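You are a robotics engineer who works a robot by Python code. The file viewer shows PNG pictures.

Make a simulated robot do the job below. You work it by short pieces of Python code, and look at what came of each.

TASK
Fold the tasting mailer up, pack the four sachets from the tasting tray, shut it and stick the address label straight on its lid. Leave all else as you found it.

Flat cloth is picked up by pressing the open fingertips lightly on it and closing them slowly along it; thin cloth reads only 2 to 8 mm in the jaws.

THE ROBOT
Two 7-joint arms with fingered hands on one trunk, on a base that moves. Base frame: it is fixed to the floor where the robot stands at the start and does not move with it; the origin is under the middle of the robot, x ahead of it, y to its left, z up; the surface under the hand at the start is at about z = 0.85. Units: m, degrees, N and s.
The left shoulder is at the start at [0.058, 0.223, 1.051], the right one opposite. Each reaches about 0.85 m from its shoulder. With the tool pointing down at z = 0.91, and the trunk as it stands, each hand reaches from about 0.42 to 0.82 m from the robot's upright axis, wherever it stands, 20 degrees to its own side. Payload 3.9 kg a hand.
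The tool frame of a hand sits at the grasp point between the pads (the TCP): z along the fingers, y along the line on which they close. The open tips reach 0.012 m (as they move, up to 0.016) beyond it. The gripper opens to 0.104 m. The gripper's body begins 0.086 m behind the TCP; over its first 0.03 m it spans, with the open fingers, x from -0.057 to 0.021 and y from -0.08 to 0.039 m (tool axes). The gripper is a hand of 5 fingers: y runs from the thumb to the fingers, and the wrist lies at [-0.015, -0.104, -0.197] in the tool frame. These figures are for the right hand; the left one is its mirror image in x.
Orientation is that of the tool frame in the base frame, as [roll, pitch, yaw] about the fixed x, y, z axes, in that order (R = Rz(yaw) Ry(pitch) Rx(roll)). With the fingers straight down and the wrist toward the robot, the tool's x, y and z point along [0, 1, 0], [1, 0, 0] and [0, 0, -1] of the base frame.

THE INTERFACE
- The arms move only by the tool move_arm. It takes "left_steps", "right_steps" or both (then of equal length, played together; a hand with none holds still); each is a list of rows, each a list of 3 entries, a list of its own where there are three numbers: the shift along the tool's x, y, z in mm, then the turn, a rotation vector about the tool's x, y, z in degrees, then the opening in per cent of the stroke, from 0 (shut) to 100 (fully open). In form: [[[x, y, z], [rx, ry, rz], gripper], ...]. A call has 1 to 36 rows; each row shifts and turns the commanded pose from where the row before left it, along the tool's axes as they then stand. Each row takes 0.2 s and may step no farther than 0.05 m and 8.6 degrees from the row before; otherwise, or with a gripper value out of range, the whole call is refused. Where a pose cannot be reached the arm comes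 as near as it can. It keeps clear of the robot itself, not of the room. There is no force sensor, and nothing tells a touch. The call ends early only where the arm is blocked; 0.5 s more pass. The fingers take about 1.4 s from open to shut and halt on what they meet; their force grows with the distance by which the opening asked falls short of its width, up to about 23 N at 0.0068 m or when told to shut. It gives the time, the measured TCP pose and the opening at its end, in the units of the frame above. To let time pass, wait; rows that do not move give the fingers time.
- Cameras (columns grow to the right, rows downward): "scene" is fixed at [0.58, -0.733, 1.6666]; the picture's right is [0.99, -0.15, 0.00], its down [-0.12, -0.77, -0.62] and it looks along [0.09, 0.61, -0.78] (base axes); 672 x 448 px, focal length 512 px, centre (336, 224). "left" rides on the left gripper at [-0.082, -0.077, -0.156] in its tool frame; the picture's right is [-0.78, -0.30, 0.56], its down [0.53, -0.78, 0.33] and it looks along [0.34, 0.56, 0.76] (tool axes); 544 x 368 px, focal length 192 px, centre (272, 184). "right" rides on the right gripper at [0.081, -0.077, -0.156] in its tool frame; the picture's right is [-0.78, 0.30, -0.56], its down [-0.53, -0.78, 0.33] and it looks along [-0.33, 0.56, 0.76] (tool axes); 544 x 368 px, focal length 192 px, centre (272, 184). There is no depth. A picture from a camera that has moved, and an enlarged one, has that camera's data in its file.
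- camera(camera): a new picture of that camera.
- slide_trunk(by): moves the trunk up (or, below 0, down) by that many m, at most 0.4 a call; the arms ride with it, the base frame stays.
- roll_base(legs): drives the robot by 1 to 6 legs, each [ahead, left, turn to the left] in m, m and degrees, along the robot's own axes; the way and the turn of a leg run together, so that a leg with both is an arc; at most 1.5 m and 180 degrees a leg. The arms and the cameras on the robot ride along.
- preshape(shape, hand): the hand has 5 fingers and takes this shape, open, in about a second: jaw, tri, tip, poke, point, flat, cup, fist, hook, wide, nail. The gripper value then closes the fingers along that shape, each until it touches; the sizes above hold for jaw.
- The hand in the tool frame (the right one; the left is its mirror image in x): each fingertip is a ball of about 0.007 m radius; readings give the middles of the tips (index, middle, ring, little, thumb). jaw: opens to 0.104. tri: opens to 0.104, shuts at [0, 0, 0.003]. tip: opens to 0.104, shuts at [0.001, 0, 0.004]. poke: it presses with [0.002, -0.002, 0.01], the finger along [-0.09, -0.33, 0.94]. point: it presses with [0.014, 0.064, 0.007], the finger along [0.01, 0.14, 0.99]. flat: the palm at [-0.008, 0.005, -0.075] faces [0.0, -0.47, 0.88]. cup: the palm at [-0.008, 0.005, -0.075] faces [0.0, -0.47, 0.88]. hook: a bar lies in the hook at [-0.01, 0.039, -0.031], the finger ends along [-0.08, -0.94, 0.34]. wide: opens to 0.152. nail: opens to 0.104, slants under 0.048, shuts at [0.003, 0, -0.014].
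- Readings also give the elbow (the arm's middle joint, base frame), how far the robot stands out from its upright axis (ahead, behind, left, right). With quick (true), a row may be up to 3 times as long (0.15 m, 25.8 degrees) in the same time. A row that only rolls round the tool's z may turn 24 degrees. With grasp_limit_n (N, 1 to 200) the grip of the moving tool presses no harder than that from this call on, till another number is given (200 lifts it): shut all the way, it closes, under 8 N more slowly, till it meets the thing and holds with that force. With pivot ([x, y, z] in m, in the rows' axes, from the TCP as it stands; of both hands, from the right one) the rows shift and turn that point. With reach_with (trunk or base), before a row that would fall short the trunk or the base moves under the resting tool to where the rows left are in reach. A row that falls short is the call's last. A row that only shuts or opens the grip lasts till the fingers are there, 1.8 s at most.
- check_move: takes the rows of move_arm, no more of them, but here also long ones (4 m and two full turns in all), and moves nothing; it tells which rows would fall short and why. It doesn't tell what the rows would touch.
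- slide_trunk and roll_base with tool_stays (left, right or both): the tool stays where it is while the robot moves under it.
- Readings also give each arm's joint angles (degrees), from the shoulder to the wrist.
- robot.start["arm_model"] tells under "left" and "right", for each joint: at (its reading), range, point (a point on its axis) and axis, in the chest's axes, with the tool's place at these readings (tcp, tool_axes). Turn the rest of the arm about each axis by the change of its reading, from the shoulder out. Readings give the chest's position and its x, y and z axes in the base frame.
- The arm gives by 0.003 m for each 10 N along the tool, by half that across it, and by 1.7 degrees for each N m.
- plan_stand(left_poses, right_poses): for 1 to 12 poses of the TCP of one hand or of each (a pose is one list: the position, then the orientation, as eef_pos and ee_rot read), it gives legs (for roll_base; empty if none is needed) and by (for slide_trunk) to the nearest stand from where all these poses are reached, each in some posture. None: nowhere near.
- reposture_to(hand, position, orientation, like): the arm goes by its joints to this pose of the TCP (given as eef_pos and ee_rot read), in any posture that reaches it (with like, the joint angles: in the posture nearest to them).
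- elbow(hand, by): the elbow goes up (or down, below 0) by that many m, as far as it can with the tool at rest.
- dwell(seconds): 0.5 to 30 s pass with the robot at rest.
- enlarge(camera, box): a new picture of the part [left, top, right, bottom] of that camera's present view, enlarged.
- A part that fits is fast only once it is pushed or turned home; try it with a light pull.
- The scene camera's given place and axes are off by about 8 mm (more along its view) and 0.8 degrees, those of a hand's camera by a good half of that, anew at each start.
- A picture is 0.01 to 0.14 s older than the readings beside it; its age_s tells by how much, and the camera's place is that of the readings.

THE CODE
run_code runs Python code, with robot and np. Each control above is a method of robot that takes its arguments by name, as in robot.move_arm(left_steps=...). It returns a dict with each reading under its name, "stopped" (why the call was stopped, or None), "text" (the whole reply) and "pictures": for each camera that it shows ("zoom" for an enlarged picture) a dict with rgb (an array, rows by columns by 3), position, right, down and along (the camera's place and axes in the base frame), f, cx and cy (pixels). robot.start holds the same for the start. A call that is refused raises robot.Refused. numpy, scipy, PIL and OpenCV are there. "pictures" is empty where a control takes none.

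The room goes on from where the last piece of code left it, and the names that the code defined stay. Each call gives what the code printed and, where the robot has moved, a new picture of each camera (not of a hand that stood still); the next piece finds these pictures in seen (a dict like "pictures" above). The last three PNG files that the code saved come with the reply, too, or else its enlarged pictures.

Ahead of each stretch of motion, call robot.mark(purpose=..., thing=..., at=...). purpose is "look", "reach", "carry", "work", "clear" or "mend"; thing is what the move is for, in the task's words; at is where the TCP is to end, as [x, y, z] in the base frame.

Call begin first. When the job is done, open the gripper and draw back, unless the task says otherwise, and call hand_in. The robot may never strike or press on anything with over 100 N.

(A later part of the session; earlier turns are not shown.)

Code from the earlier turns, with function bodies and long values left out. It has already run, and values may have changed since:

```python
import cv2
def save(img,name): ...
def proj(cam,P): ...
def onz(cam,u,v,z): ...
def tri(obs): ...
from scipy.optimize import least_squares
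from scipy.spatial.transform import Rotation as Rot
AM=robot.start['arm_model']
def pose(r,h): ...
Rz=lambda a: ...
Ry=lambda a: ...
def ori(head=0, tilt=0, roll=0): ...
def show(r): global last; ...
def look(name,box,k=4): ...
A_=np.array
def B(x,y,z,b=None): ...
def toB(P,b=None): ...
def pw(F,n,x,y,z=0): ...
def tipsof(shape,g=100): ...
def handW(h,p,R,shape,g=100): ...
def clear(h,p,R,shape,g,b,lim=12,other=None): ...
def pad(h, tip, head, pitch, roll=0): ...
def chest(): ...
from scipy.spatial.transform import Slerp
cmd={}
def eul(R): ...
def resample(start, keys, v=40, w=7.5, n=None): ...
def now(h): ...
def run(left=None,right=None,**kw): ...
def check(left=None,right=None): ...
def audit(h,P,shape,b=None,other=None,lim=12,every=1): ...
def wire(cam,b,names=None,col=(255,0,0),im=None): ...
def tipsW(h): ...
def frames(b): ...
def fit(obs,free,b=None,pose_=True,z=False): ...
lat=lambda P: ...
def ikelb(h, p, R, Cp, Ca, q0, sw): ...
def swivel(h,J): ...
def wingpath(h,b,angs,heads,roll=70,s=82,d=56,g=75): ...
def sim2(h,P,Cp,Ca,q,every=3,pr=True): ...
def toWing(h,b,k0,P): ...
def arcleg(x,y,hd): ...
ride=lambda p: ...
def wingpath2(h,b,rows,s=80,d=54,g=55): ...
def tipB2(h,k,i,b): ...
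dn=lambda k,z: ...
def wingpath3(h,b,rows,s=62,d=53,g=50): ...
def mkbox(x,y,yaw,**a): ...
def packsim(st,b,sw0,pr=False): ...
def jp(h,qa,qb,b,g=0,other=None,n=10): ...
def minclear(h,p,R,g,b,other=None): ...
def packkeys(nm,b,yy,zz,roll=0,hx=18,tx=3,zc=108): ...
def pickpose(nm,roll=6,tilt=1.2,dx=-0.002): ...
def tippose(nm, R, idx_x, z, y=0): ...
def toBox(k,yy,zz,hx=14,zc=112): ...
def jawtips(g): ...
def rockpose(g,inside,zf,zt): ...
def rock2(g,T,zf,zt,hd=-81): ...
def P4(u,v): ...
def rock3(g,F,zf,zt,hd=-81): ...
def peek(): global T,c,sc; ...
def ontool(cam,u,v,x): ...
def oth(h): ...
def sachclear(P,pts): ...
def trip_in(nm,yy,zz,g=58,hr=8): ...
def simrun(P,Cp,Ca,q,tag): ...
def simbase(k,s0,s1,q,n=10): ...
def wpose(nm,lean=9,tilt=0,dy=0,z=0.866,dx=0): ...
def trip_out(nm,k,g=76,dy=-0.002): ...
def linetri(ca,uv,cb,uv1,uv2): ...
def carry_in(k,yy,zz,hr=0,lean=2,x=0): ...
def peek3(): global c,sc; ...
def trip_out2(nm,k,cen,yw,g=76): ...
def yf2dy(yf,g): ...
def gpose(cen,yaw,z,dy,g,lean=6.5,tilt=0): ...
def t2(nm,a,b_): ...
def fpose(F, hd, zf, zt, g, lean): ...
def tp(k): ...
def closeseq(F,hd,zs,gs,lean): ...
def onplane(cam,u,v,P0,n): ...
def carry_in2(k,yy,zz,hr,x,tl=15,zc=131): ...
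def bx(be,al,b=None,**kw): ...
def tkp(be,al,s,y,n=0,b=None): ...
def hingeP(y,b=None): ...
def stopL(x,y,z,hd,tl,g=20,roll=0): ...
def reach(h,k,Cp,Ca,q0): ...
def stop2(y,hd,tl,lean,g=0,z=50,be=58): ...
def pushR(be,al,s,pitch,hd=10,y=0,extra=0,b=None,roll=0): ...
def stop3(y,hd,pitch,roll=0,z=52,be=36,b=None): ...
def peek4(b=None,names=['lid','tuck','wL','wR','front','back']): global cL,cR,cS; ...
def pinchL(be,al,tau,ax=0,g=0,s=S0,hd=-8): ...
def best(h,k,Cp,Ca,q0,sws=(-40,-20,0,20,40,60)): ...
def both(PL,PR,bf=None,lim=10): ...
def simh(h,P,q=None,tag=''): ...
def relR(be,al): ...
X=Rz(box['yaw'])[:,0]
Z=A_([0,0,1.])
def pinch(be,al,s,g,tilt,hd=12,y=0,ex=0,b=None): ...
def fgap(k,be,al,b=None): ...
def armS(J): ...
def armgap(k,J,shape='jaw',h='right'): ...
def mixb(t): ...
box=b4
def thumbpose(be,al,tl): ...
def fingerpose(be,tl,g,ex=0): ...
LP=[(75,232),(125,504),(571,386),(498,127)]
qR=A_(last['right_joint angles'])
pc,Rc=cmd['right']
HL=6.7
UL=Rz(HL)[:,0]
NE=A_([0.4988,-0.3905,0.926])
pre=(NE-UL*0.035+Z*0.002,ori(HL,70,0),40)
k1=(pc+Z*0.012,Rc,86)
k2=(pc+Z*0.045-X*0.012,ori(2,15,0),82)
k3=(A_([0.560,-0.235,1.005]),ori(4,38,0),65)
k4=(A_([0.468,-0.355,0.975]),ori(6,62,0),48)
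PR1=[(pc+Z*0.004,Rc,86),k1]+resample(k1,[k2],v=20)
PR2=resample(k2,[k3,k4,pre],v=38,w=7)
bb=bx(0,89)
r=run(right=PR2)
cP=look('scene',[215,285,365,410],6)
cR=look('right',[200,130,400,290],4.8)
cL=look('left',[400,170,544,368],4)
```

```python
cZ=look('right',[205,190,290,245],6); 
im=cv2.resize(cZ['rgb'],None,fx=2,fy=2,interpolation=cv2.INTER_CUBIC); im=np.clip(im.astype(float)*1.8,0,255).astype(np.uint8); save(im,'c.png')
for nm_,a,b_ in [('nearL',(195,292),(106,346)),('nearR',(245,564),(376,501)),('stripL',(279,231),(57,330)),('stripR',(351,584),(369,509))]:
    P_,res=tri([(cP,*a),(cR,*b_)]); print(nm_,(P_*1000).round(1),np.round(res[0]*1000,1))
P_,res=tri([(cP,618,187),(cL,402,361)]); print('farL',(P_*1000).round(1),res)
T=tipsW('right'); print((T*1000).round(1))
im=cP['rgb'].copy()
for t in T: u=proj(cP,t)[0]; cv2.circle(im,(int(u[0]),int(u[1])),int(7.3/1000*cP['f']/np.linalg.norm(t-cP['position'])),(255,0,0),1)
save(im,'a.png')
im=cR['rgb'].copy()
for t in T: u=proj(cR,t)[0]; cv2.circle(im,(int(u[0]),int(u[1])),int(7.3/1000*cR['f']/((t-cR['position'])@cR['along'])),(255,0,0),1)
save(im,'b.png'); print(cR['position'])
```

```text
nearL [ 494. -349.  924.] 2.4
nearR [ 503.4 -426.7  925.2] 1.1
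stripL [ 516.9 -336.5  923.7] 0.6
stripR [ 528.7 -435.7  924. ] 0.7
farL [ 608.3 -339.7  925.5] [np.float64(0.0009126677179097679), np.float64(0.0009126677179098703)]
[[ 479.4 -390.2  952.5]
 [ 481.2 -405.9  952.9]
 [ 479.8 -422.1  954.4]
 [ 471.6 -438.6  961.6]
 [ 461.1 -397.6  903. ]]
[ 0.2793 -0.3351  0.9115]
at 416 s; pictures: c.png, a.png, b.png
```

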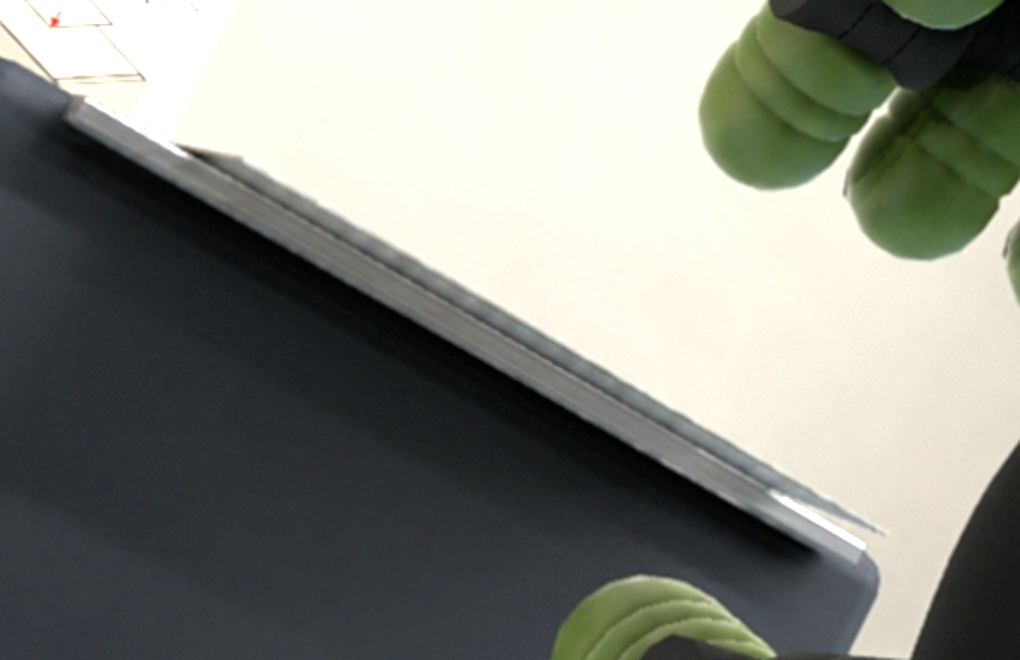

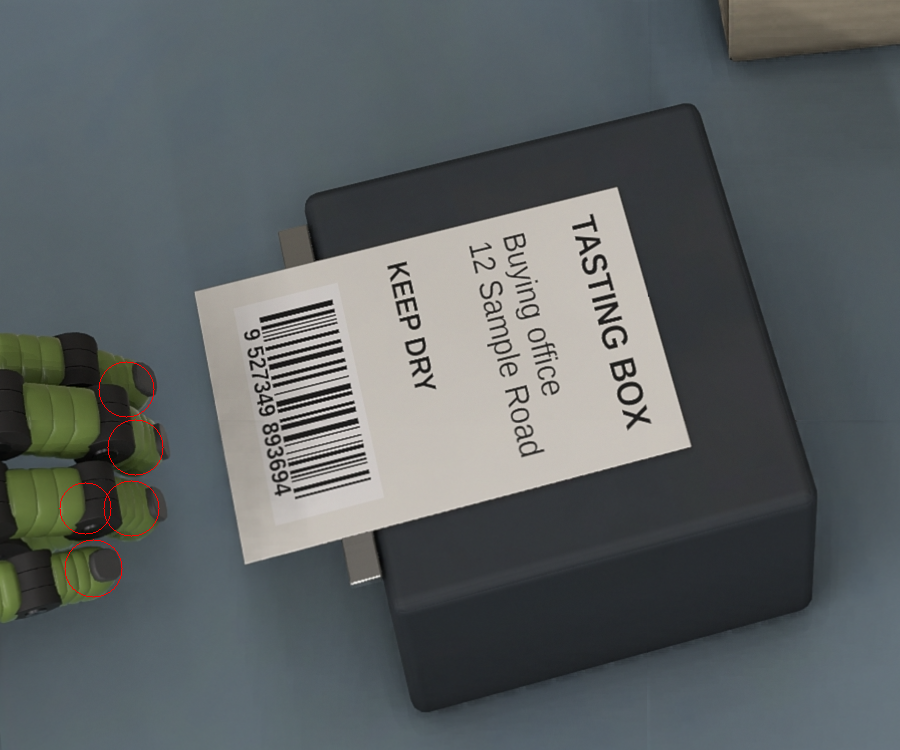

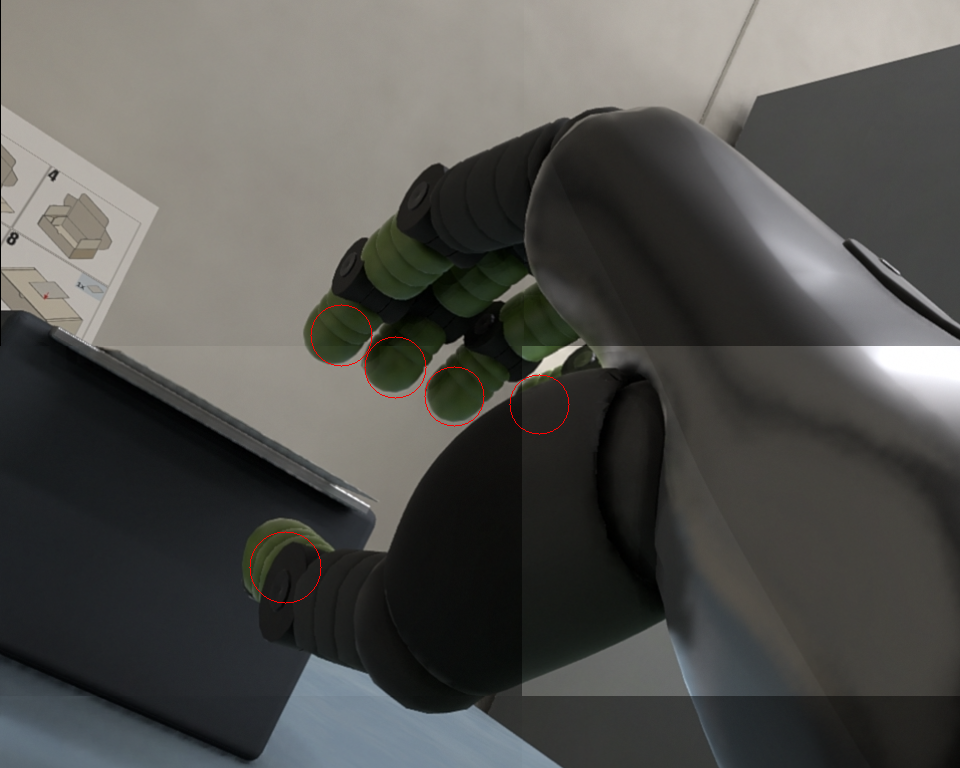

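```python
NE=A_([0.4987,-0.3885,0.925]); HL=6.9; UL=Rz(HL)[:,0]; VL=Rz(HL)[:,1]
pm,Rm=pose(last,'right'); bias=pm-cmd['right'][0]
tg=NE+UL*0.0115+VL*0.003+Z*0.0014
Rg=cmd['right'][1]
g0=(tg-bias,Rg,30)
PR=resample(now('right'),[(tg-bias-UL*0.008,Rg,32)],v=20)+[g0]
r=check(right=PR)
if 'every row' in r['text']:
    robot.mark(purpose='reach',thing='address label',at=tg.round(3).tolist())
    r=run(right=PR); print('off',((pose(last,'right')[0]-tg)*1000).round(1))
    e=(pose(last,'right')[0]-tg)*1000
    if abs(e@UL)<2.5 and abs(e[2])<2.5:
        r=run(right=[(g0[0],Rg,0)],grasp_limit_n=200)
cP=look('scene',[215,285,365,410],6); save(cP['rgb'],'a.png')
cR=look('right',[200,150,360,280],6); save(cR['rgb'],'b.png')
```

```text
every row is in reach
right fingertips at the last pose, as now bent (base frame): [[0.522, -0.376, 0.949], [0.524, -0.393, 0.95], [0.523, -0.41, 0.952], [0.514, -0.426, 0.958], [0.504, -0.385, 0.9]]
t 417.0 stopped None
left [0.7312, -0.1853, 0.9497] [-143.6, 1.5, 95.2] w 0.0959 flat q [78.6, 31.9, -69.8, 57.0, 74.0, -93.6, 58.0] elb [0.5642, 0.068, 1.1493]
right [0.5099, -0.3837, 0.9244] [110.1, 0.0, 97.0] w 0.028 jaw q [47.6, 42.6, -93.8, 101.3, -90.9, -51.3, 142.0] elb [0.0672, -0.5828, 1.0283]
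right err mm [ 3.1 -2.1 -1.8] deg [-0.   0.1  0.3] tips [[5.2, 20.3, 3.4], [-10.7, 22.1, 4.0], [-26.7, 22.9, -0.3], [-41.8, 25.2, -12.0], [-0.1, -17.4, 1.6]]
off [ 0.1  0.4 -2. ]
t 418.5 stopped None
left [0.7315, -0.1851, 0.9494] [-143.6, 1.6, 95.4] w 0.0959 flat q [78.6, 31.8, -69.8, 56.9, 74.0, -93.6, 57.9] elb [0.5639, 0.0681, 1.1519]
right [0.5104, -0.3838, 0.9248] [109.8, 0.2, 97.0] w 0.0003 jaw q [47.6, 42.6, -93.8, 101.2, -91.0, -51.3, 142.1] elb [0.0672, -0.5828, 1.0283]
right err mm [ 3.6 -2.2 -1.4] deg [-0.2 -0.2  0.3] tips [[5.7, 6.7, 4.6], [-11.0, 6.8, 3.0], [-27.7, 5.8, 0.7], [-42.8, 5.1, -12.4], [1.0, -4.0, 2.8]]
at 419 s; pictures: scene, right, a.png, b.png
```

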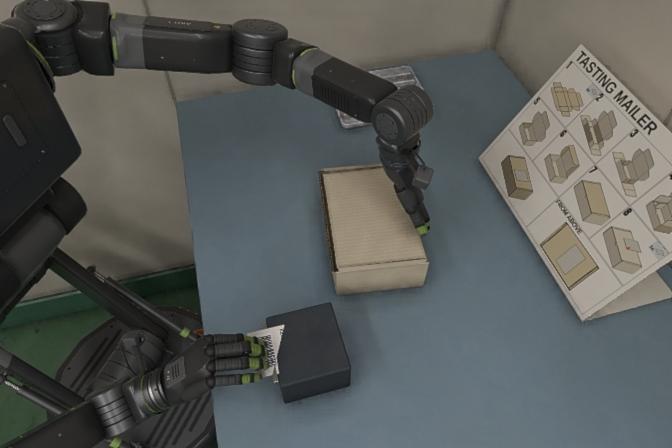

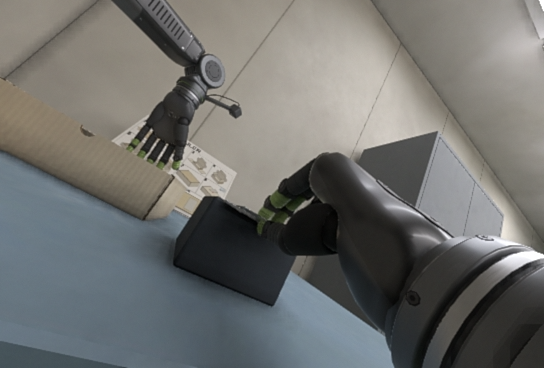

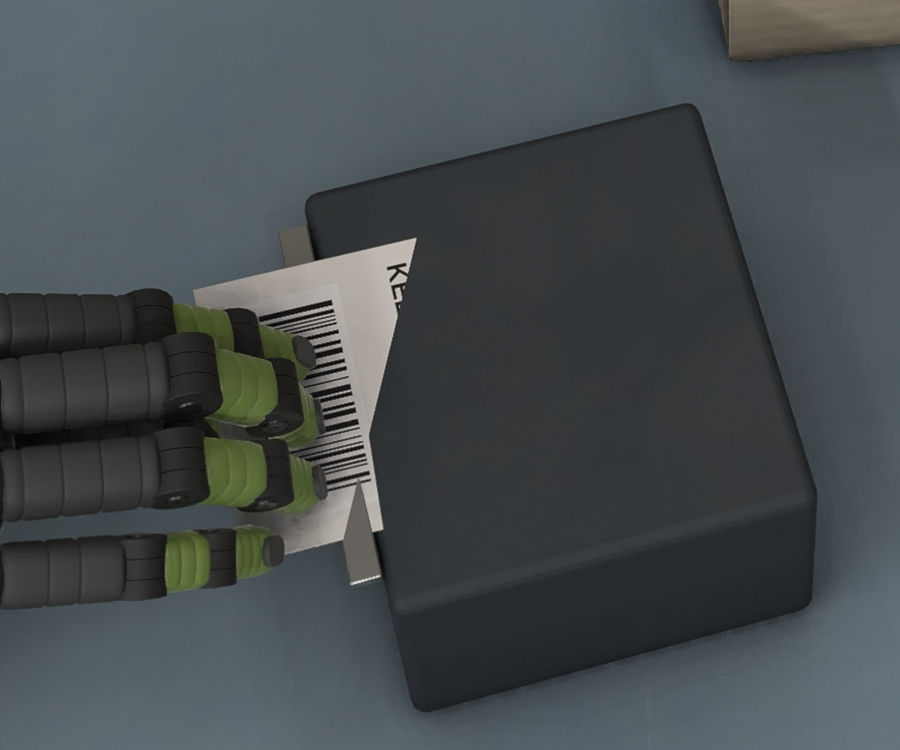

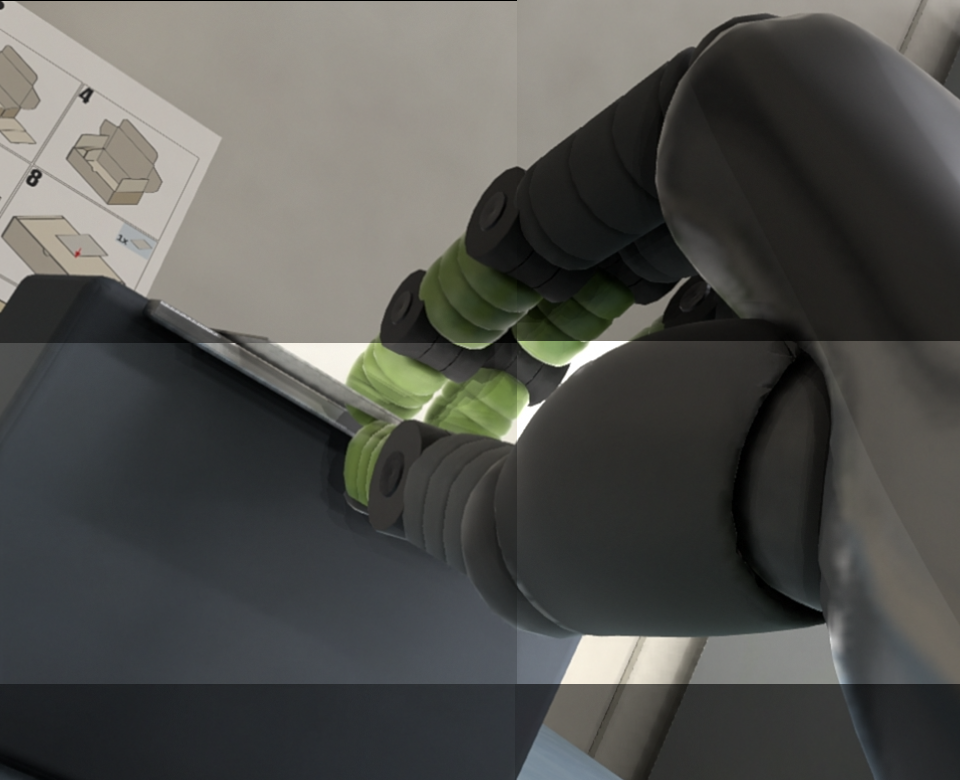

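```python
pc,Rc=cmd['right']
PR=[(pc+Z*z/1000-UL*a/1000,Rc,0) for a,z in [(1,3),(3,8),(6,16),(10,28),(14,42),(16,56)]]
robot.mark(purpose='carry',thing='address label (peel it off the printer)',at=(PR[-1][0]+bias).round(3).tolist())
r=run(right=PR)
cP=look('scene',[205,265,365,410],6); save(cP['rgb'],'a.png')
cR=look('right',[200,130,360,280],6); save(cR['rgb'],'b.png')
cL=look('left',[400,170,544,368],4); save(cL['rgb'],'c.png')
```

```text
t 420.1 stopped None
left [0.7313, -0.1853, 0.9497] [-143.6, 1.6, 95.4] w 0.0959 flat q [78.6, 31.8, -69.9, 56.9, 74.0, -93.6, 57.9] elb [0.5639, 0.0681, 1.1519]
right [0.4927, -0.3863, 0.9814] [110.1, 0.0, 97.1] w 0.0003 jaw q [50.4, 48.8, -91.8, 113.1, -83.1, -48.1, 134.4] elb [0.0489, -0.6032, 1.0562]
right err mm [ 1.8 -2.8 -0.8] deg [-0.   0.1  0.4] tips [[9.2, 7.6, 3.4], [-11.3, 6.2, 3.8], [-27.5, 2.5, 0.4], [-41.6, 3.9, -12.0], [2.4, -3.5, 1.9]]
at 420 s; pictures: scene, right, a.png, b.png, c.png
```

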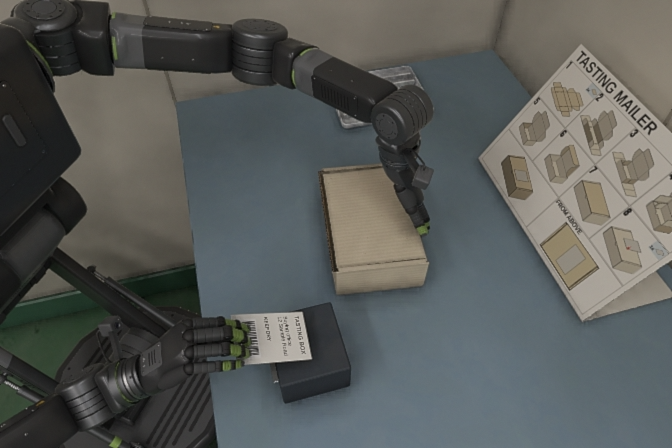

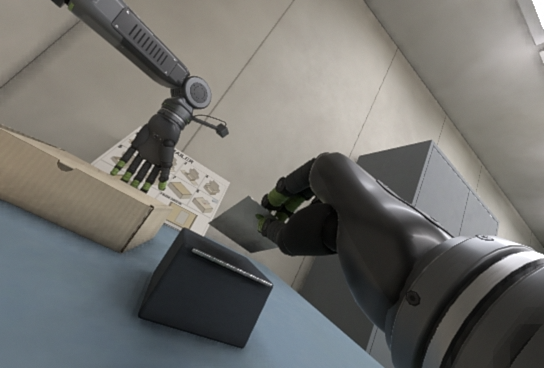

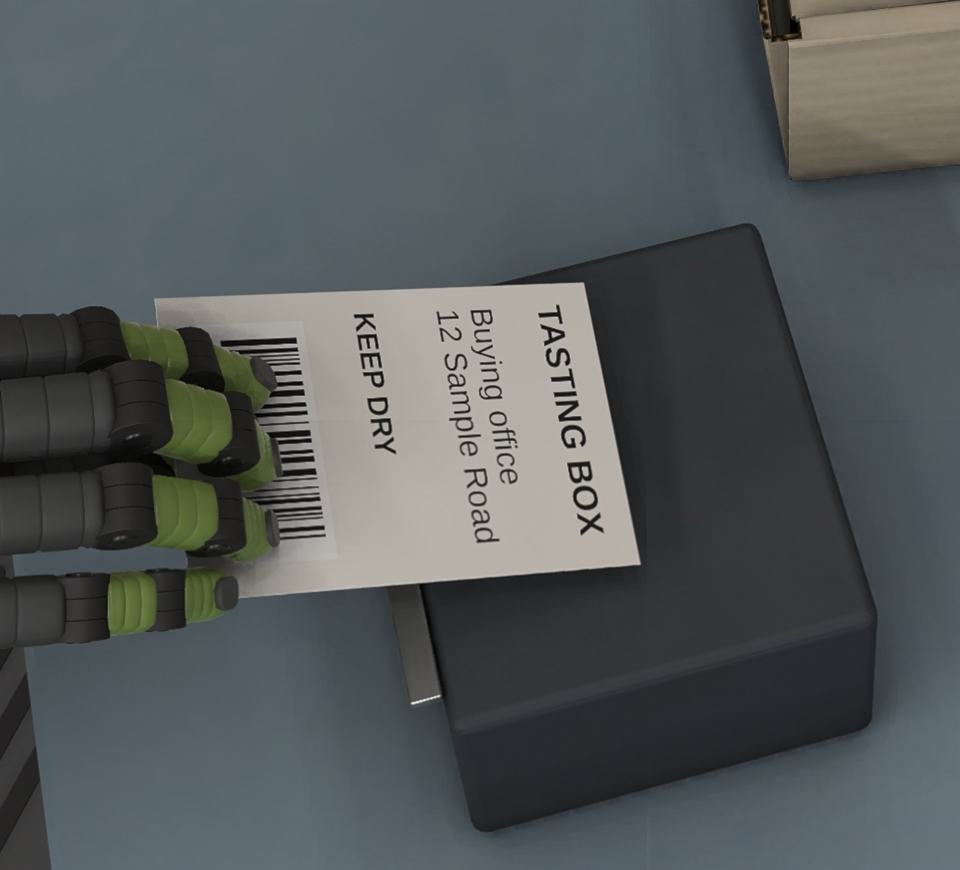

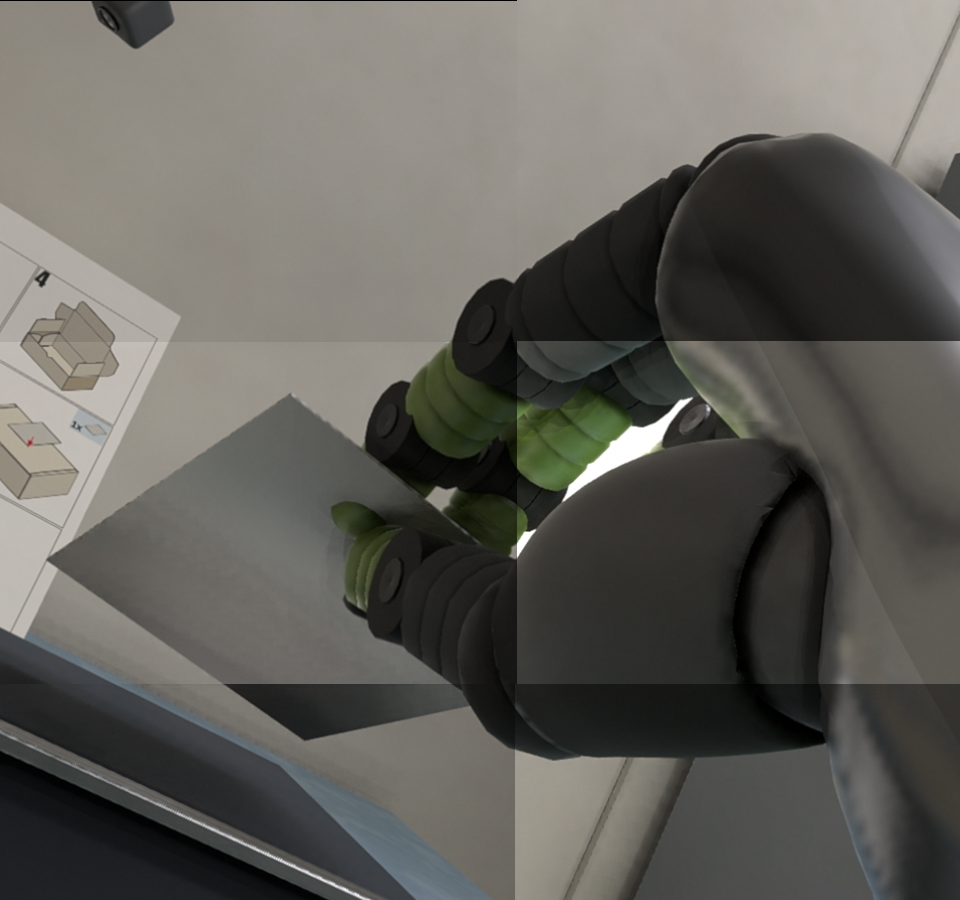

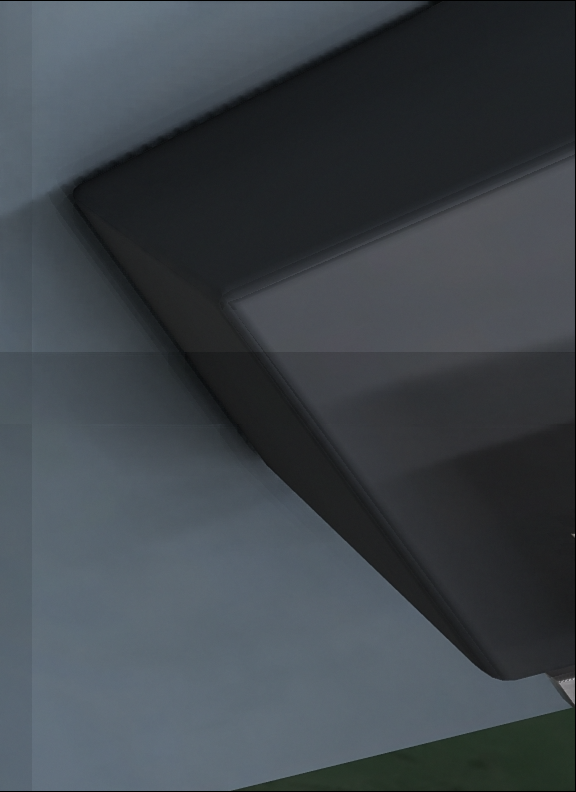

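```python
LL,LW=114.3,76.2
LC={'nL':(0,LW/2),'nR':(0,-LW/2),'fL':(LL,LW/2),'fR':(LL,-LW/2)}
def labpt(lab,x,y,z=0): return lab[0]+lab[1]@A_([x,y,z])/1000
def labfit(obs,lab0):
    def mk(x): return (lab0[0]+x[:3]/1000,Rot.from_rotvec(np.radians(x[3:6])).as_matrix()@lab0[1])
    def f(x):
        l=mk(x); return np.concatenate([(proj(c,labpt(l,*LC[k]))[0]-uv)*np.linalg.norm(l[0]-c['position'])/c['f']*1000 for c,k,uv in obs])
    s=least_squares(f,np.zeros(6)); l=mk(s.x)
    print('near mid',(l[0]*1000).round(1),'roll,pitch,yaw',Rot.from_matrix(l[1]).as_euler('xyz',degrees=True).round(1),'res mm',s.fun.round(1)); return l
obs=[(cP,'nL',(155,298)),(cP,'fL',(584,282)),(cP,'fR',(640,565)),(cR,'nL',(291,394)),(cR,'fL',(47,560)),(cR,'fR',(305,740))]
pm,Rm=pose(last,'right')
lab=labfit(obs,(pm-UL*0.012,Rz(HL)@Ry(15)))
print({k:(labpt(lab,*v)*1000).round(1).tolist() for k,v in LC.items()})
print('tips in label',((tipsW('right')-lab[0])@lab[1]*1000).round(1))
labH=(Rm.T@(lab[0]-pm),Rm.T@lab[1]); print((labH[0]*1000).round(1),labH[1].round(3))
cS=look('scene',[290,120,450,300],5); save(cS['rgb'],'b.png')
cL=look('left',[200,60,460,368],3); save(cL['rgb'],'c.png')
```

```text
near mid [ 481.5 -390.4  988.1] roll,pitch,yaw [ 7.3 22.9  6.8] res mm [-0.3 -0.3  0.  -0.   0.2 -0.2  0.1  0.1  0.2  0.2  0.1  0.3]
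{'nL': [478.9, -352.7, 992.5], 'nR': [484.2, -428.2, 983.6], 'fL': [583.5, -340.1, 948.1], 'fR': [588.7, -415.6, 939.2]}
tips in label [[ 16.2  12.7   4.5]
 [ 16.8  -7.8   5.8]
 [ 13.6 -24.4   4.1]
 [  1.2 -38.4   6.7]
 [ 15.3   4.5  -5.7]]
[ -2.7   2.3 -13.2] [[-0.004  0.992 -0.129]
 [-0.048  0.129  0.991]
 [ 0.999  0.01   0.047]]
at 420 s; pictures: b.png, c.png
```

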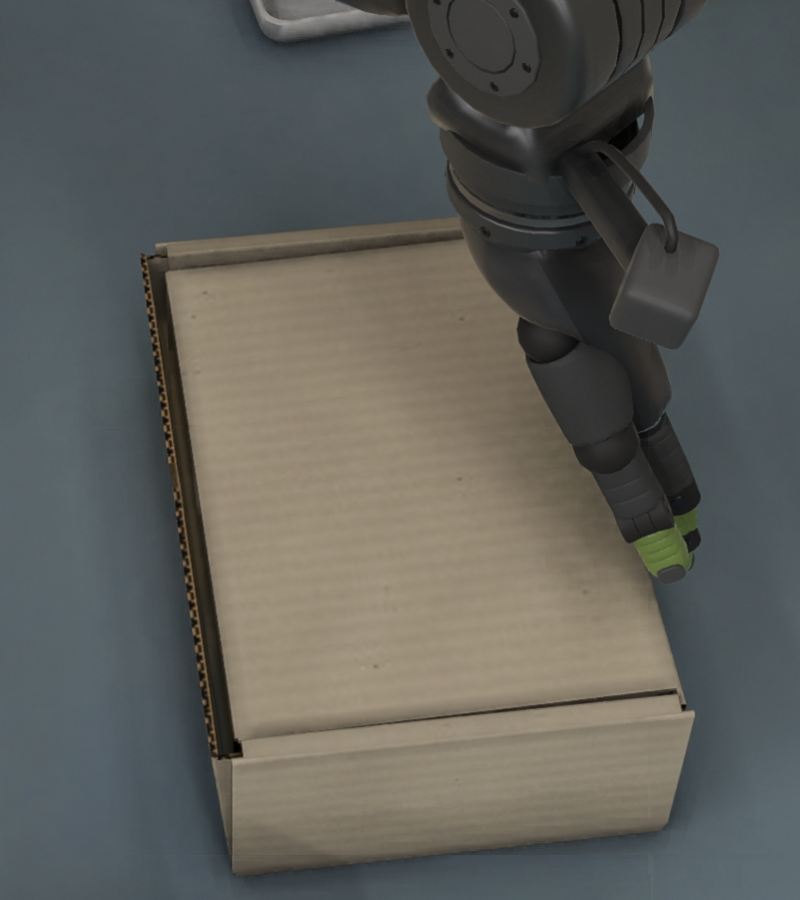

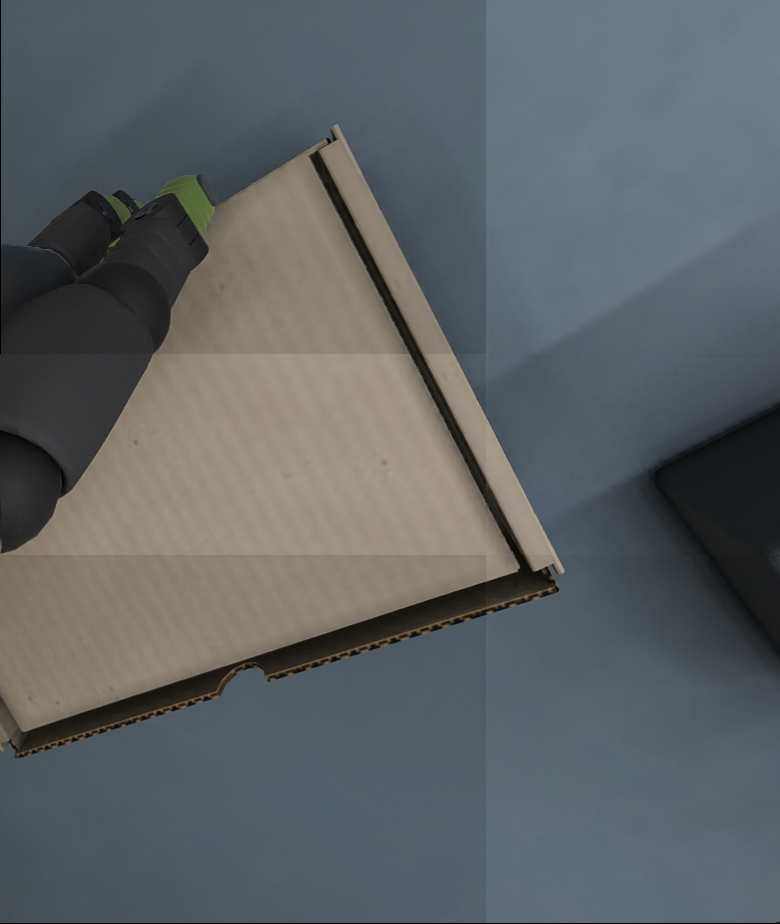

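```python
obs=[(cS,'lid',(310.5,113),(167,271)),(cS,'sR',(-80.5,-122.5),(234,874)),(cS,'sR',(-80.5,-200),(232,758)),(cS,'sR',(80.5,-200),(693,712)),(cS,'sR',(80.5,-122.5),(667,828)),
(cS,'front',(-155.5,-121.3),(214,756)),(cS,'front',(-155.5,121.3),(145,256)),(cS,'lid',(157,-113),(677,692)),
(cL,'lid',(310.5,-113),(519,569)),(cL,'lid',(310.5,113),(24,731)),(cL,'lid',(157,-113),(310,156)),(cL,'front',(-155.5,-121.3),(558,590)),(cL,'front',(-155.5,121.3),(17,755)),(cL,'sR',(-80.5,-200),(563,571)),(cL,'sR',(80.5,-200),(337,126))]
b5=fit(obs,['lid','front','back'],bx(0,89))
print('beta',180-b5['a']['back']-b5['a']['lid'])
save(wire(cS,b5,['lid','front','sR','sL']),'b.png'); save(wire(cL,b5,['lid','front','sR','sL']),'c.png')
for nm_,a,b_ in [('lidFL',(167,271),(24,731)),('hingeR',(677,692),(310,156)),('fwR',(214,756),(558,590)),('fwL',(145,256),(17,755)),('sRf',(232,758),(563,571)),('sRb',(693,712),(337,126))]:
    P_,res=tri([(cS,*a),(cL,*b_)]); print(nm_,(P_*1000).round(1),toB(P_,b5).round(1),np.round(res[0]*1000,1))
F=frames(b5); print([toB(pw(F,'lid',x,0,-1.3),b5).round(1) for x in (157,233.75,310.5)])
```

```text
c [ 0.7336 -0.143   0.8525] yaw -1.8 {'front': 84.9, 'back': 93.7, 'lid': 87.2, 'wR': 90.0, 'eBR': 90.7, 'sR': 90.0, 'eFR': 90.0, 'tR': 80.0, 'iR': 101.0, 'eBL': 92.0, 'eFL': 88.0, 'sL': 90.0, 'tL': 80.0, 'iL': 101.0, 'wL': 89.0, 'tuck': 89.0} tip None res [ 2.  3. -2.  1. -1.  0.  2. -2. -2.  1.  1.  9. -1.  2. -1.  5.  3.  0. -4. -1.  1. -1.  3. -2. -4. -0. -7.  7. -9.  0.]
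beta -0.8728795269150709
lidFL [659.  -28.2 924.1] [-78.2 112.3  71.6] 1.3
hingeR [ 805.9 -257.9  928.2] [  76.  -112.6   75.7] 0.4
fwR [ 644.  -259.9  927.8] [ -85.8 -119.7   75.3] 0.7
fwL [651.2 -21.1 927. ] [-86.2 119.2  74.5] 1.0
sRf [ 650.2 -263.5  929.9] [ -79.5 -123.1   77.4] 1.4
sRb [ 808.3 -268.9  931.3] [  78.7 -123.5   78.8] 0.2
[array([76.1, -0. , 75.8]), array([-0.7, -0. , 74.7]), array([-77.4,  -0. ,  73.5])]
at 420 s; pictures: b.png, c.png
```

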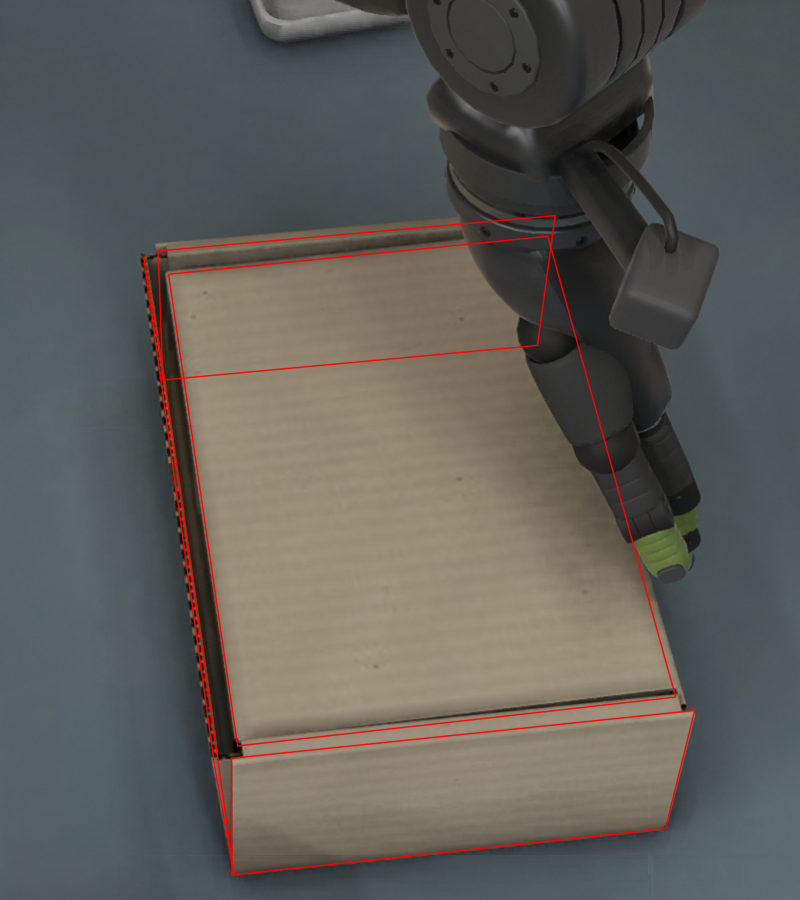

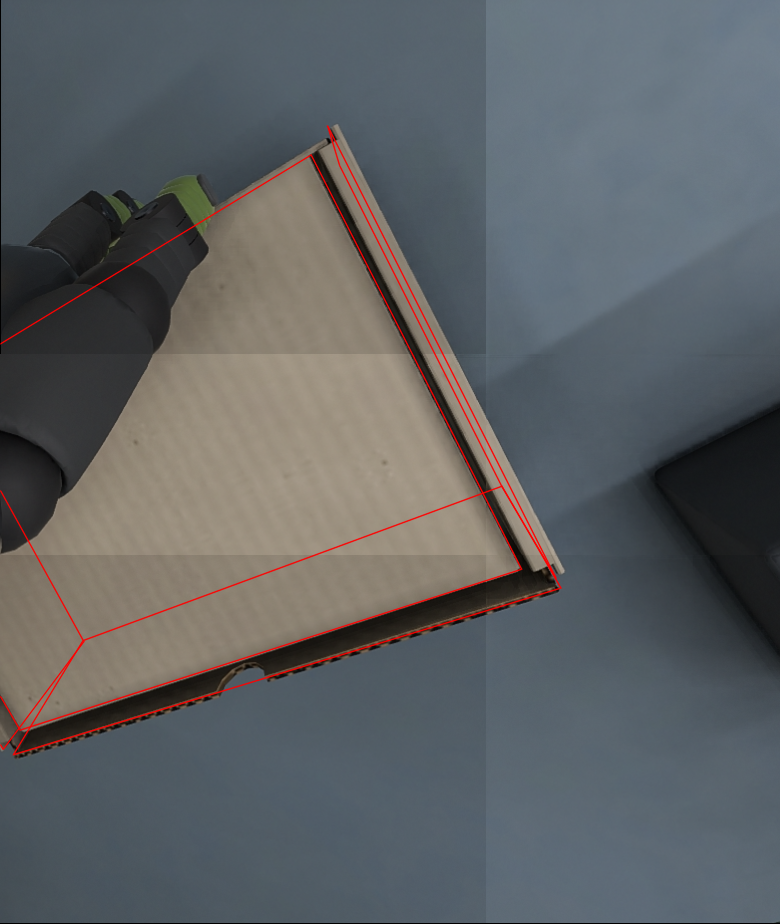

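```python
box=b5; X=Rz(box['yaw'])[:,0]; Y=Rz(box['yaw'])[:,1]
def lidz(x): return 74.4+x*0.018
XF=56.4; YC=-19
def labpose(pitch,h=0,xf=XF,yc=YC):
    Rl=Rz(box['yaw'])@Ry(pitch); far=B(xf,yc,lidz(xf)+h); return (far-Rl[:,0]*LL/1000,Rl)
def handfor(l,g=0):
    R=l[1]@labH[1].T; return (l[0]-R@labH[0],R,g)
hov=handfor(labpose(20,12)); print(toB(hov[0]),eul(hov[1]))
pc,Rc=cmd['right']
mid=(A_([0.585,-0.275,1.005]),Slerp([0,1],Rot.from_matrix([Rc,hov[1]]))(0.65).as_matrix(),0)
k0=(pc+Z*0.012+A_([0.012,0.018,0]),Slerp([0,1],Rot.from_matrix([Rc,hov[1]]))(0.2).as_matrix(),0)
PR=resample(now('right'),[k0,mid,(hov[0]+Z*0.012-X*0.012-Y*0.012,hov[1],0),hov],n=15)
for i,k in enumerate(PR):
    l=(k[0]+k[1]@labH[0],k[1]@labH[1]); print(i,[(labpt(l,*LC[c])*1000).round().tolist() for c in('fL','fR')])
qe=simh('right',PR)
low=(hov[0]-Z*0.025-X*0.003,hov[1],0)
print('low',clear('right',low[0],low[1],'jaw',0,box,25))
def Lpad(x,y,z,hd,pitch,roll,fing=2):
    p,R=pad('left',B(x,y,z),box['yaw']+hd,pitch,roll); t=tipsof('flat',100)*[-1,1,1]/1000
    return (B(x,y,z)-R@t[fing],R,100)
qL=A_(last['left_joint angles'])
for hd in(-50,-65,-80):
  for roll in (-18,0):
    k=Lpad(42,-19,86,hd,25,roll); t=tipsof('flat',100)*[-1,1,1]/1000
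    print(hd,roll,[toB(k[0]+k[1]@x).round().tolist() for x in t],[(float(b_[0]),b_[1],b_[2]) for b_ in best('left',k,*chest(),qL,sws=(-20,10))],clear('left',k[0],k[1],'flat',100,box,3,handW('right',low[0],low[1],'jaw',0)))
```

```text
[-39.2375 -16.4804 120.1124] [107.41423715082539, 6.883935183789883, 90.96803456610334]
0 [[593.0, -325.0, 959.0], [597.0, -401.0, 952.0]]
1 [[607.0, -311.0, 963.0], [610.0, -387.0, 956.0]]
2 [[621.0, -296.0, 964.0], [624.0, -372.0, 958.0]]
3 [[636.0, -282.0, 966.0], [638.0, -358.0, 961.0]]
4 [[650.0, -268.0, 968.0], [651.0, -344.0, 964.0]]
5 [[664.0, -253.0, 970.0], [665.0, -329.0, 966.0]]
6 [[679.0, -239.0, 972.0], [679.0, -315.0, 969.0]]
7 [[693.0, -224.0, 969.0], [693.0, -301.0, 967.0]]
8 [[707.0, -210.0, 966.0], [707.0, -286.0, 964.0]]
9 [[721.0, -195.0, 963.0], [720.0, -272.0, 962.0]]
10 [[736.0, -181.0, 961.0], [734.0, -257.0, 959.0]]
11 [[750.0, -166.0, 958.0], [748.0, -243.0, 957.0]]
12 [[764.0, -152.0, 955.0], [762.0, -228.0, 954.0]]
13 [[778.0, -137.0, 952.0], [776.0, -213.0, 952.0]]
14 [[791.0, -126.0, 940.0], [788.0, -202.0, 940.0]]
right  15 err 0.0 dq 7 J6 -53..-48 elb zmin 1.00 latmax -0.37 [ 53.  -7. -91.  66. -72. -53. 114.]
low front:th1 -2(-165,-17) | lid:th2 2(315,-17) | tuck:th2 3(298,-17) | table:wrist 12
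-50 -18 [[12.0, -50.0, 95.0], [36.0, -42.0, 90.0], [42.0, -19.0, 86.0], [40.0, 15.0, 85.0], [-36.0, -37.0, 118.0]] [(0.0, -20, [23.0, 59.0, -31.0, 107.0, 54.0, -39.0, 28.0]), (0.0, 10, [71.0, 70.0, -95.0, 107.0, 39.0, -20.0, 63.0])] lid:litT 3(193,15) | HANDS th2-mid2 -13
-50 0 [[8.0, -46.0, 82.0], [33.0, -41.0, 84.0], [42.0, -19.0, 86.0], [44.0, 15.0, 92.0], [-43.0, -31.0, 97.0]] [(0.0, -20, [22.0, 58.0, -31.0, 107.0, 49.0, -39.0, 14.0]), (0.0, 10, [70.0, 70.0, -94.0, 107.0, 33.0, -22.0, 51.0])] lid:idxT 0(225,-46) | HANDS th2-idx2 -16
-65 -18 [[6.0, -41.0, 95.0], [30.0, -39.0, 90.0], [42.0, -19.0, 86.0], [49.0, 15.0, 85.0], [-38.0, -17.0, 118.0]] [(0.0, -20, [25.0, 59.0, -28.0, 96.0, 88.0, -42.0, -13.0]), (0.0, 10, [69.0, 71.0, -90.0, 96.0, 116.0, -19.0, -22.0])] lid:litT 2(184,15) | HANDS thT-mid2 -5
-65 0 [[2.0, -36.0, 82.0], [28.0, -38.0, 84.0], [42.0, -19.0, 86.0], [52.0, 13.0, 92.0], [-43.0, -8.0, 97.0]] [(0.0, -20, [24.0, 59.0, -28.0, 96.0, 84.0, -41.0, -28.0]), (0.0, 10, [67.0, 71.0, -89.0, 96.0, 107.0, -18.0, -32.0])] lid:idxT 0(231,-36) | HANDS thT-idxT -13
-80 -18 [[1.0, -31.0, 95.0], [26.0, -36.0, 90.0], [42.0, -19.0, 86.0], [57.0, 12.0, 85.0], [-35.0, 4.0, 118.0]] [(0.0, -20, [35.0, 58.0, -35.0, 81.0, 109.0, -56.0, -42.0]), (0.0, 10, [71.0, 67.0, -90.0, 81.0, 143.0, -39.0, -58.0])] lid:litT 2(176,12) | HANDS thT-idx2 7
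-80 0 [[-1.0, -25.0, 82.0], [23.0, -33.0, 84.0], [42.0, -19.0, 86.0], [60.0, 9.0, 92.0], [-37.0, 13.0, 97.0]] [(0.0, -20, [35.0, 58.0, -34.0, 80.0, 107.0, -53.0, -59.0]), (0.0, 10, [70.0, 67.0, -89.0, 80.0, 141.0, -36.0, -75.0])] lid:idxT 0(234,-25) | HANDS thT-idxT 7
at 420 s; pictures: none, as the robot has not moved
```

```python
HDL=-48
tack=Lpad(42,YC,86,HDL,58,0,1); hovL=Lpad(46,0,135,HDL,58,0,1)
low=(hov[0]-Z*0.020-X*0.002,hov[1],0)
t=tipsof('flat',100)*[-1,1,1]/1000
print([toB(tack[0]+tack[1]@x).round().tolist() for x in t],clear('left',tack[0],tack[1],'flat',100,box,3,handW('right',low[0],low[1],'jaw',0)))
print('low',clear('right',low[0],low[1],'jaw',0,box,15))
pl,Rl=cmd['left']
kL=[(pl+Z*0.022+X*0.005,Rl,100),(pl+Z*0.06+X*0.003,Slerp([0,1],Rot.from_matrix([Rl,hovL[1]]))(0.15).as_matrix(),100),hovL]
PL=resample(now('left'),kL,n=13)
both(PL,PR,lim=8)
q=simh('left',PL); q=simh('left',resample(hovL,[tack]),q)
pats=[Lpad(x,-19,83,HDL,25,-3) for x in (42,0,-40)]
for k in pats: print([toB(k[0]+k[1]@x).round().tolist() for x in t])
q=simh('left',resample(tack,pats),q)
r=check(left=PL,right=PR)
```

```text
[[18.0, -25.0, 91.0], [42.0, -19.0, 86.0], [52.0, 1.0, 94.0], [57.0, 30.0, 112.0], [-23.0, -23.0, 128.0]] HANDS thT-mid2 7
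low front:th1 2(-170,-17) | lid:th2 6(314,-17) | tuck:th2 7(293,-17) | table:wrist 17
13 L: HANDS thT-mid2 38 R: 
14 L: HANDS thT-mid2 27 R: 
left  13 err 0.0 dq 5 J6 -97..-80 elb zmin 1.16 latmax 0.21 [ 75.  61. -66.  95.  78. -80.  12.]
left  2 err 0.0 dq 3 J6 -80..-74 elb zmin 1.15 latmax 0.21 [ 70.  59. -68.  95.  74. -74.  15.]
[[9.0, -48.0, 81.0], [34.0, -41.0, 82.0], [42.0, -19.0, 83.0], [42.0, 15.0, 88.0], [-41.0, -35.0, 97.0]]
[[-33.0, -48.0, 81.0], [-8.0, -41.0, 82.0], [-0.0, -19.0, 83.0], [-0.0, 15.0, 88.0], [-83.0, -35.0, 97.0]]
[[-73.0, -48.0, 81.0], [-48.0, -41.0, 82.0], [-40.0, -19.0, 83.0], [-40.0, 15.0, 88.0], [-123.0, -35.0, 97.0]]
left  7 err 0.0 dq 12 J6 -74..-30 elb zmin 1.11 latmax 0.29 [ 32.  71. -58. 124.  20. -37.  58.]
every row is in reach
left fingertips at the last pose, as now bent (base frame): [[0.755, -0.152, 0.995], [0.778, -0.144, 0.987], [0.79, -0.124, 0.994], [0.795, -0.096, 1.012], [0.712, -0.146, 1.028]]
right fingertips at the last pose, as now bent (base frame): [[0.701, -0.15, 0.977], [0.701, -0.17, 0.979], [0.697, -0.187, 0.979], [0.686, -0.2, 0.985], [0.697, -0.158, 0.969]]
at 420 s; pictures: scene
```

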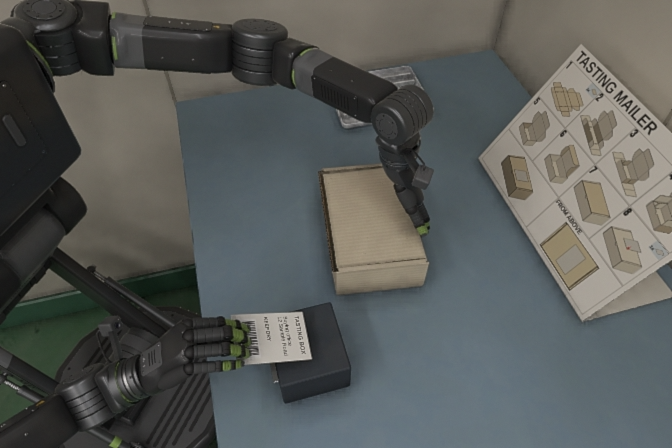

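```python
HDL=-42
tack=Lpad(43,YC,86,HDL,62,-12,1); hovL=Lpad(48,-2,130,HDL,62,-12,1)
print([toB(tack[0]+tack[1]@x).round().tolist() for x in t],clear('left',tack[0],tack[1],'flat',100,box,3,handW('right',low[0],low[1],'jaw',0)))
kL=[(pl+Z*0.022+X*0.005,Rl,100),(pl+Z*0.06+X*0.003,Slerp([0,1],Rot.from_matrix([Rl,hovL[1]]))(0.15).as_matrix(),100),hovL]
PL=resample(now('left'),kL,n=12)
both(PL,PR,lim=8); q=simh('left',PL)
r=check(left=PL,right=PR)
if 'every row' in r['text']:
    robot.mark(purpose='carry',thing='address label',at=hov[0].round(3).tolist())
    r=run(left=PL,right=PR)
    cS=look('scene',[290,140,450,300],6); save(cS['rgb'],'b.png')
    cR=look('right',[170,130,330,290],6); save(cR['rgb'],'a.png')
    cL=look('left',[180,60,460,340],3.3); save(cL['rgb'],'c.png')
```

```text
[[23.0, -32.0, 94.0], [43.0, -19.0, 86.0], [48.0, 3.0, 92.0], [47.0, 33.0, 109.0], [-13.0, -40.0, 135.0]] HANDS th2-mid2 18
13 L: HANDS thT-mid2 40 R: 
14 L: HANDS th2-mid1 34 R: 
left  12 err 0.0 dq 5 J6 -97..-85 elb zmin 1.16 latmax 0.19 [ 75.  57. -65.  94.  78. -85.  32.]
every row is in reach
left fingertips at the last pose, as now bent (base frame): [[0.762, -0.16, 0.993], [0.78, -0.146, 0.982], [0.787, -0.123, 0.988], [0.786, -0.094, 1.004], [0.723, -0.165, 1.031]]
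right fingertips at the last pose, as now bent (base frame): [[0.701, -0.15, 0.977], [0.701, -0.17, 0.979], [0.697, -0.187, 0.979], [0.686, -0.2, 0.985], [0.697, -0.158, 0.969]]
t 424.3 stopped None
left [0.6858, -0.0962, 1.0039] [-159.2, 5.7, 57.2] w 0.0959 flat q [76.1, 57.1, -64.3, 94.6, 78.6, -86.7, 32.5] elb [0.5372, 0.2095, 1.1548]
right [0.6956, -0.1589, 0.9718] [107.5, 6.7, 91.4] w 0.0003 jaw q [52.6, -6.0, -89.6, 68.2, -72.2, -51.7, 113.3] elb [0.263, -0.3892, 0.9991]
left err mm [-1.6 -0.3  1. ] deg [0.1 0.3 0.4] tips [[-12.4, 95.7, -25.3], [10.5, 106.0, -19.4], [32.9, 97.4, -24.7], [54.8, 74.5, -35.9], [-40.7, 56.3, -46.4]]
right err mm [ 1.8 -0.7 -0.8] deg [0.2 0.1 0.4] tips [[7.1, 6.8, 4.1], [-11.3, 6.2, 3.8], [-26.4, 4.9, -0.5], [-41.6, 3.9, -12.0], [0.3, -2.9, 1.9]]
at 424 s; pictures: scene, right, left, b.png, a.png, c.png
```

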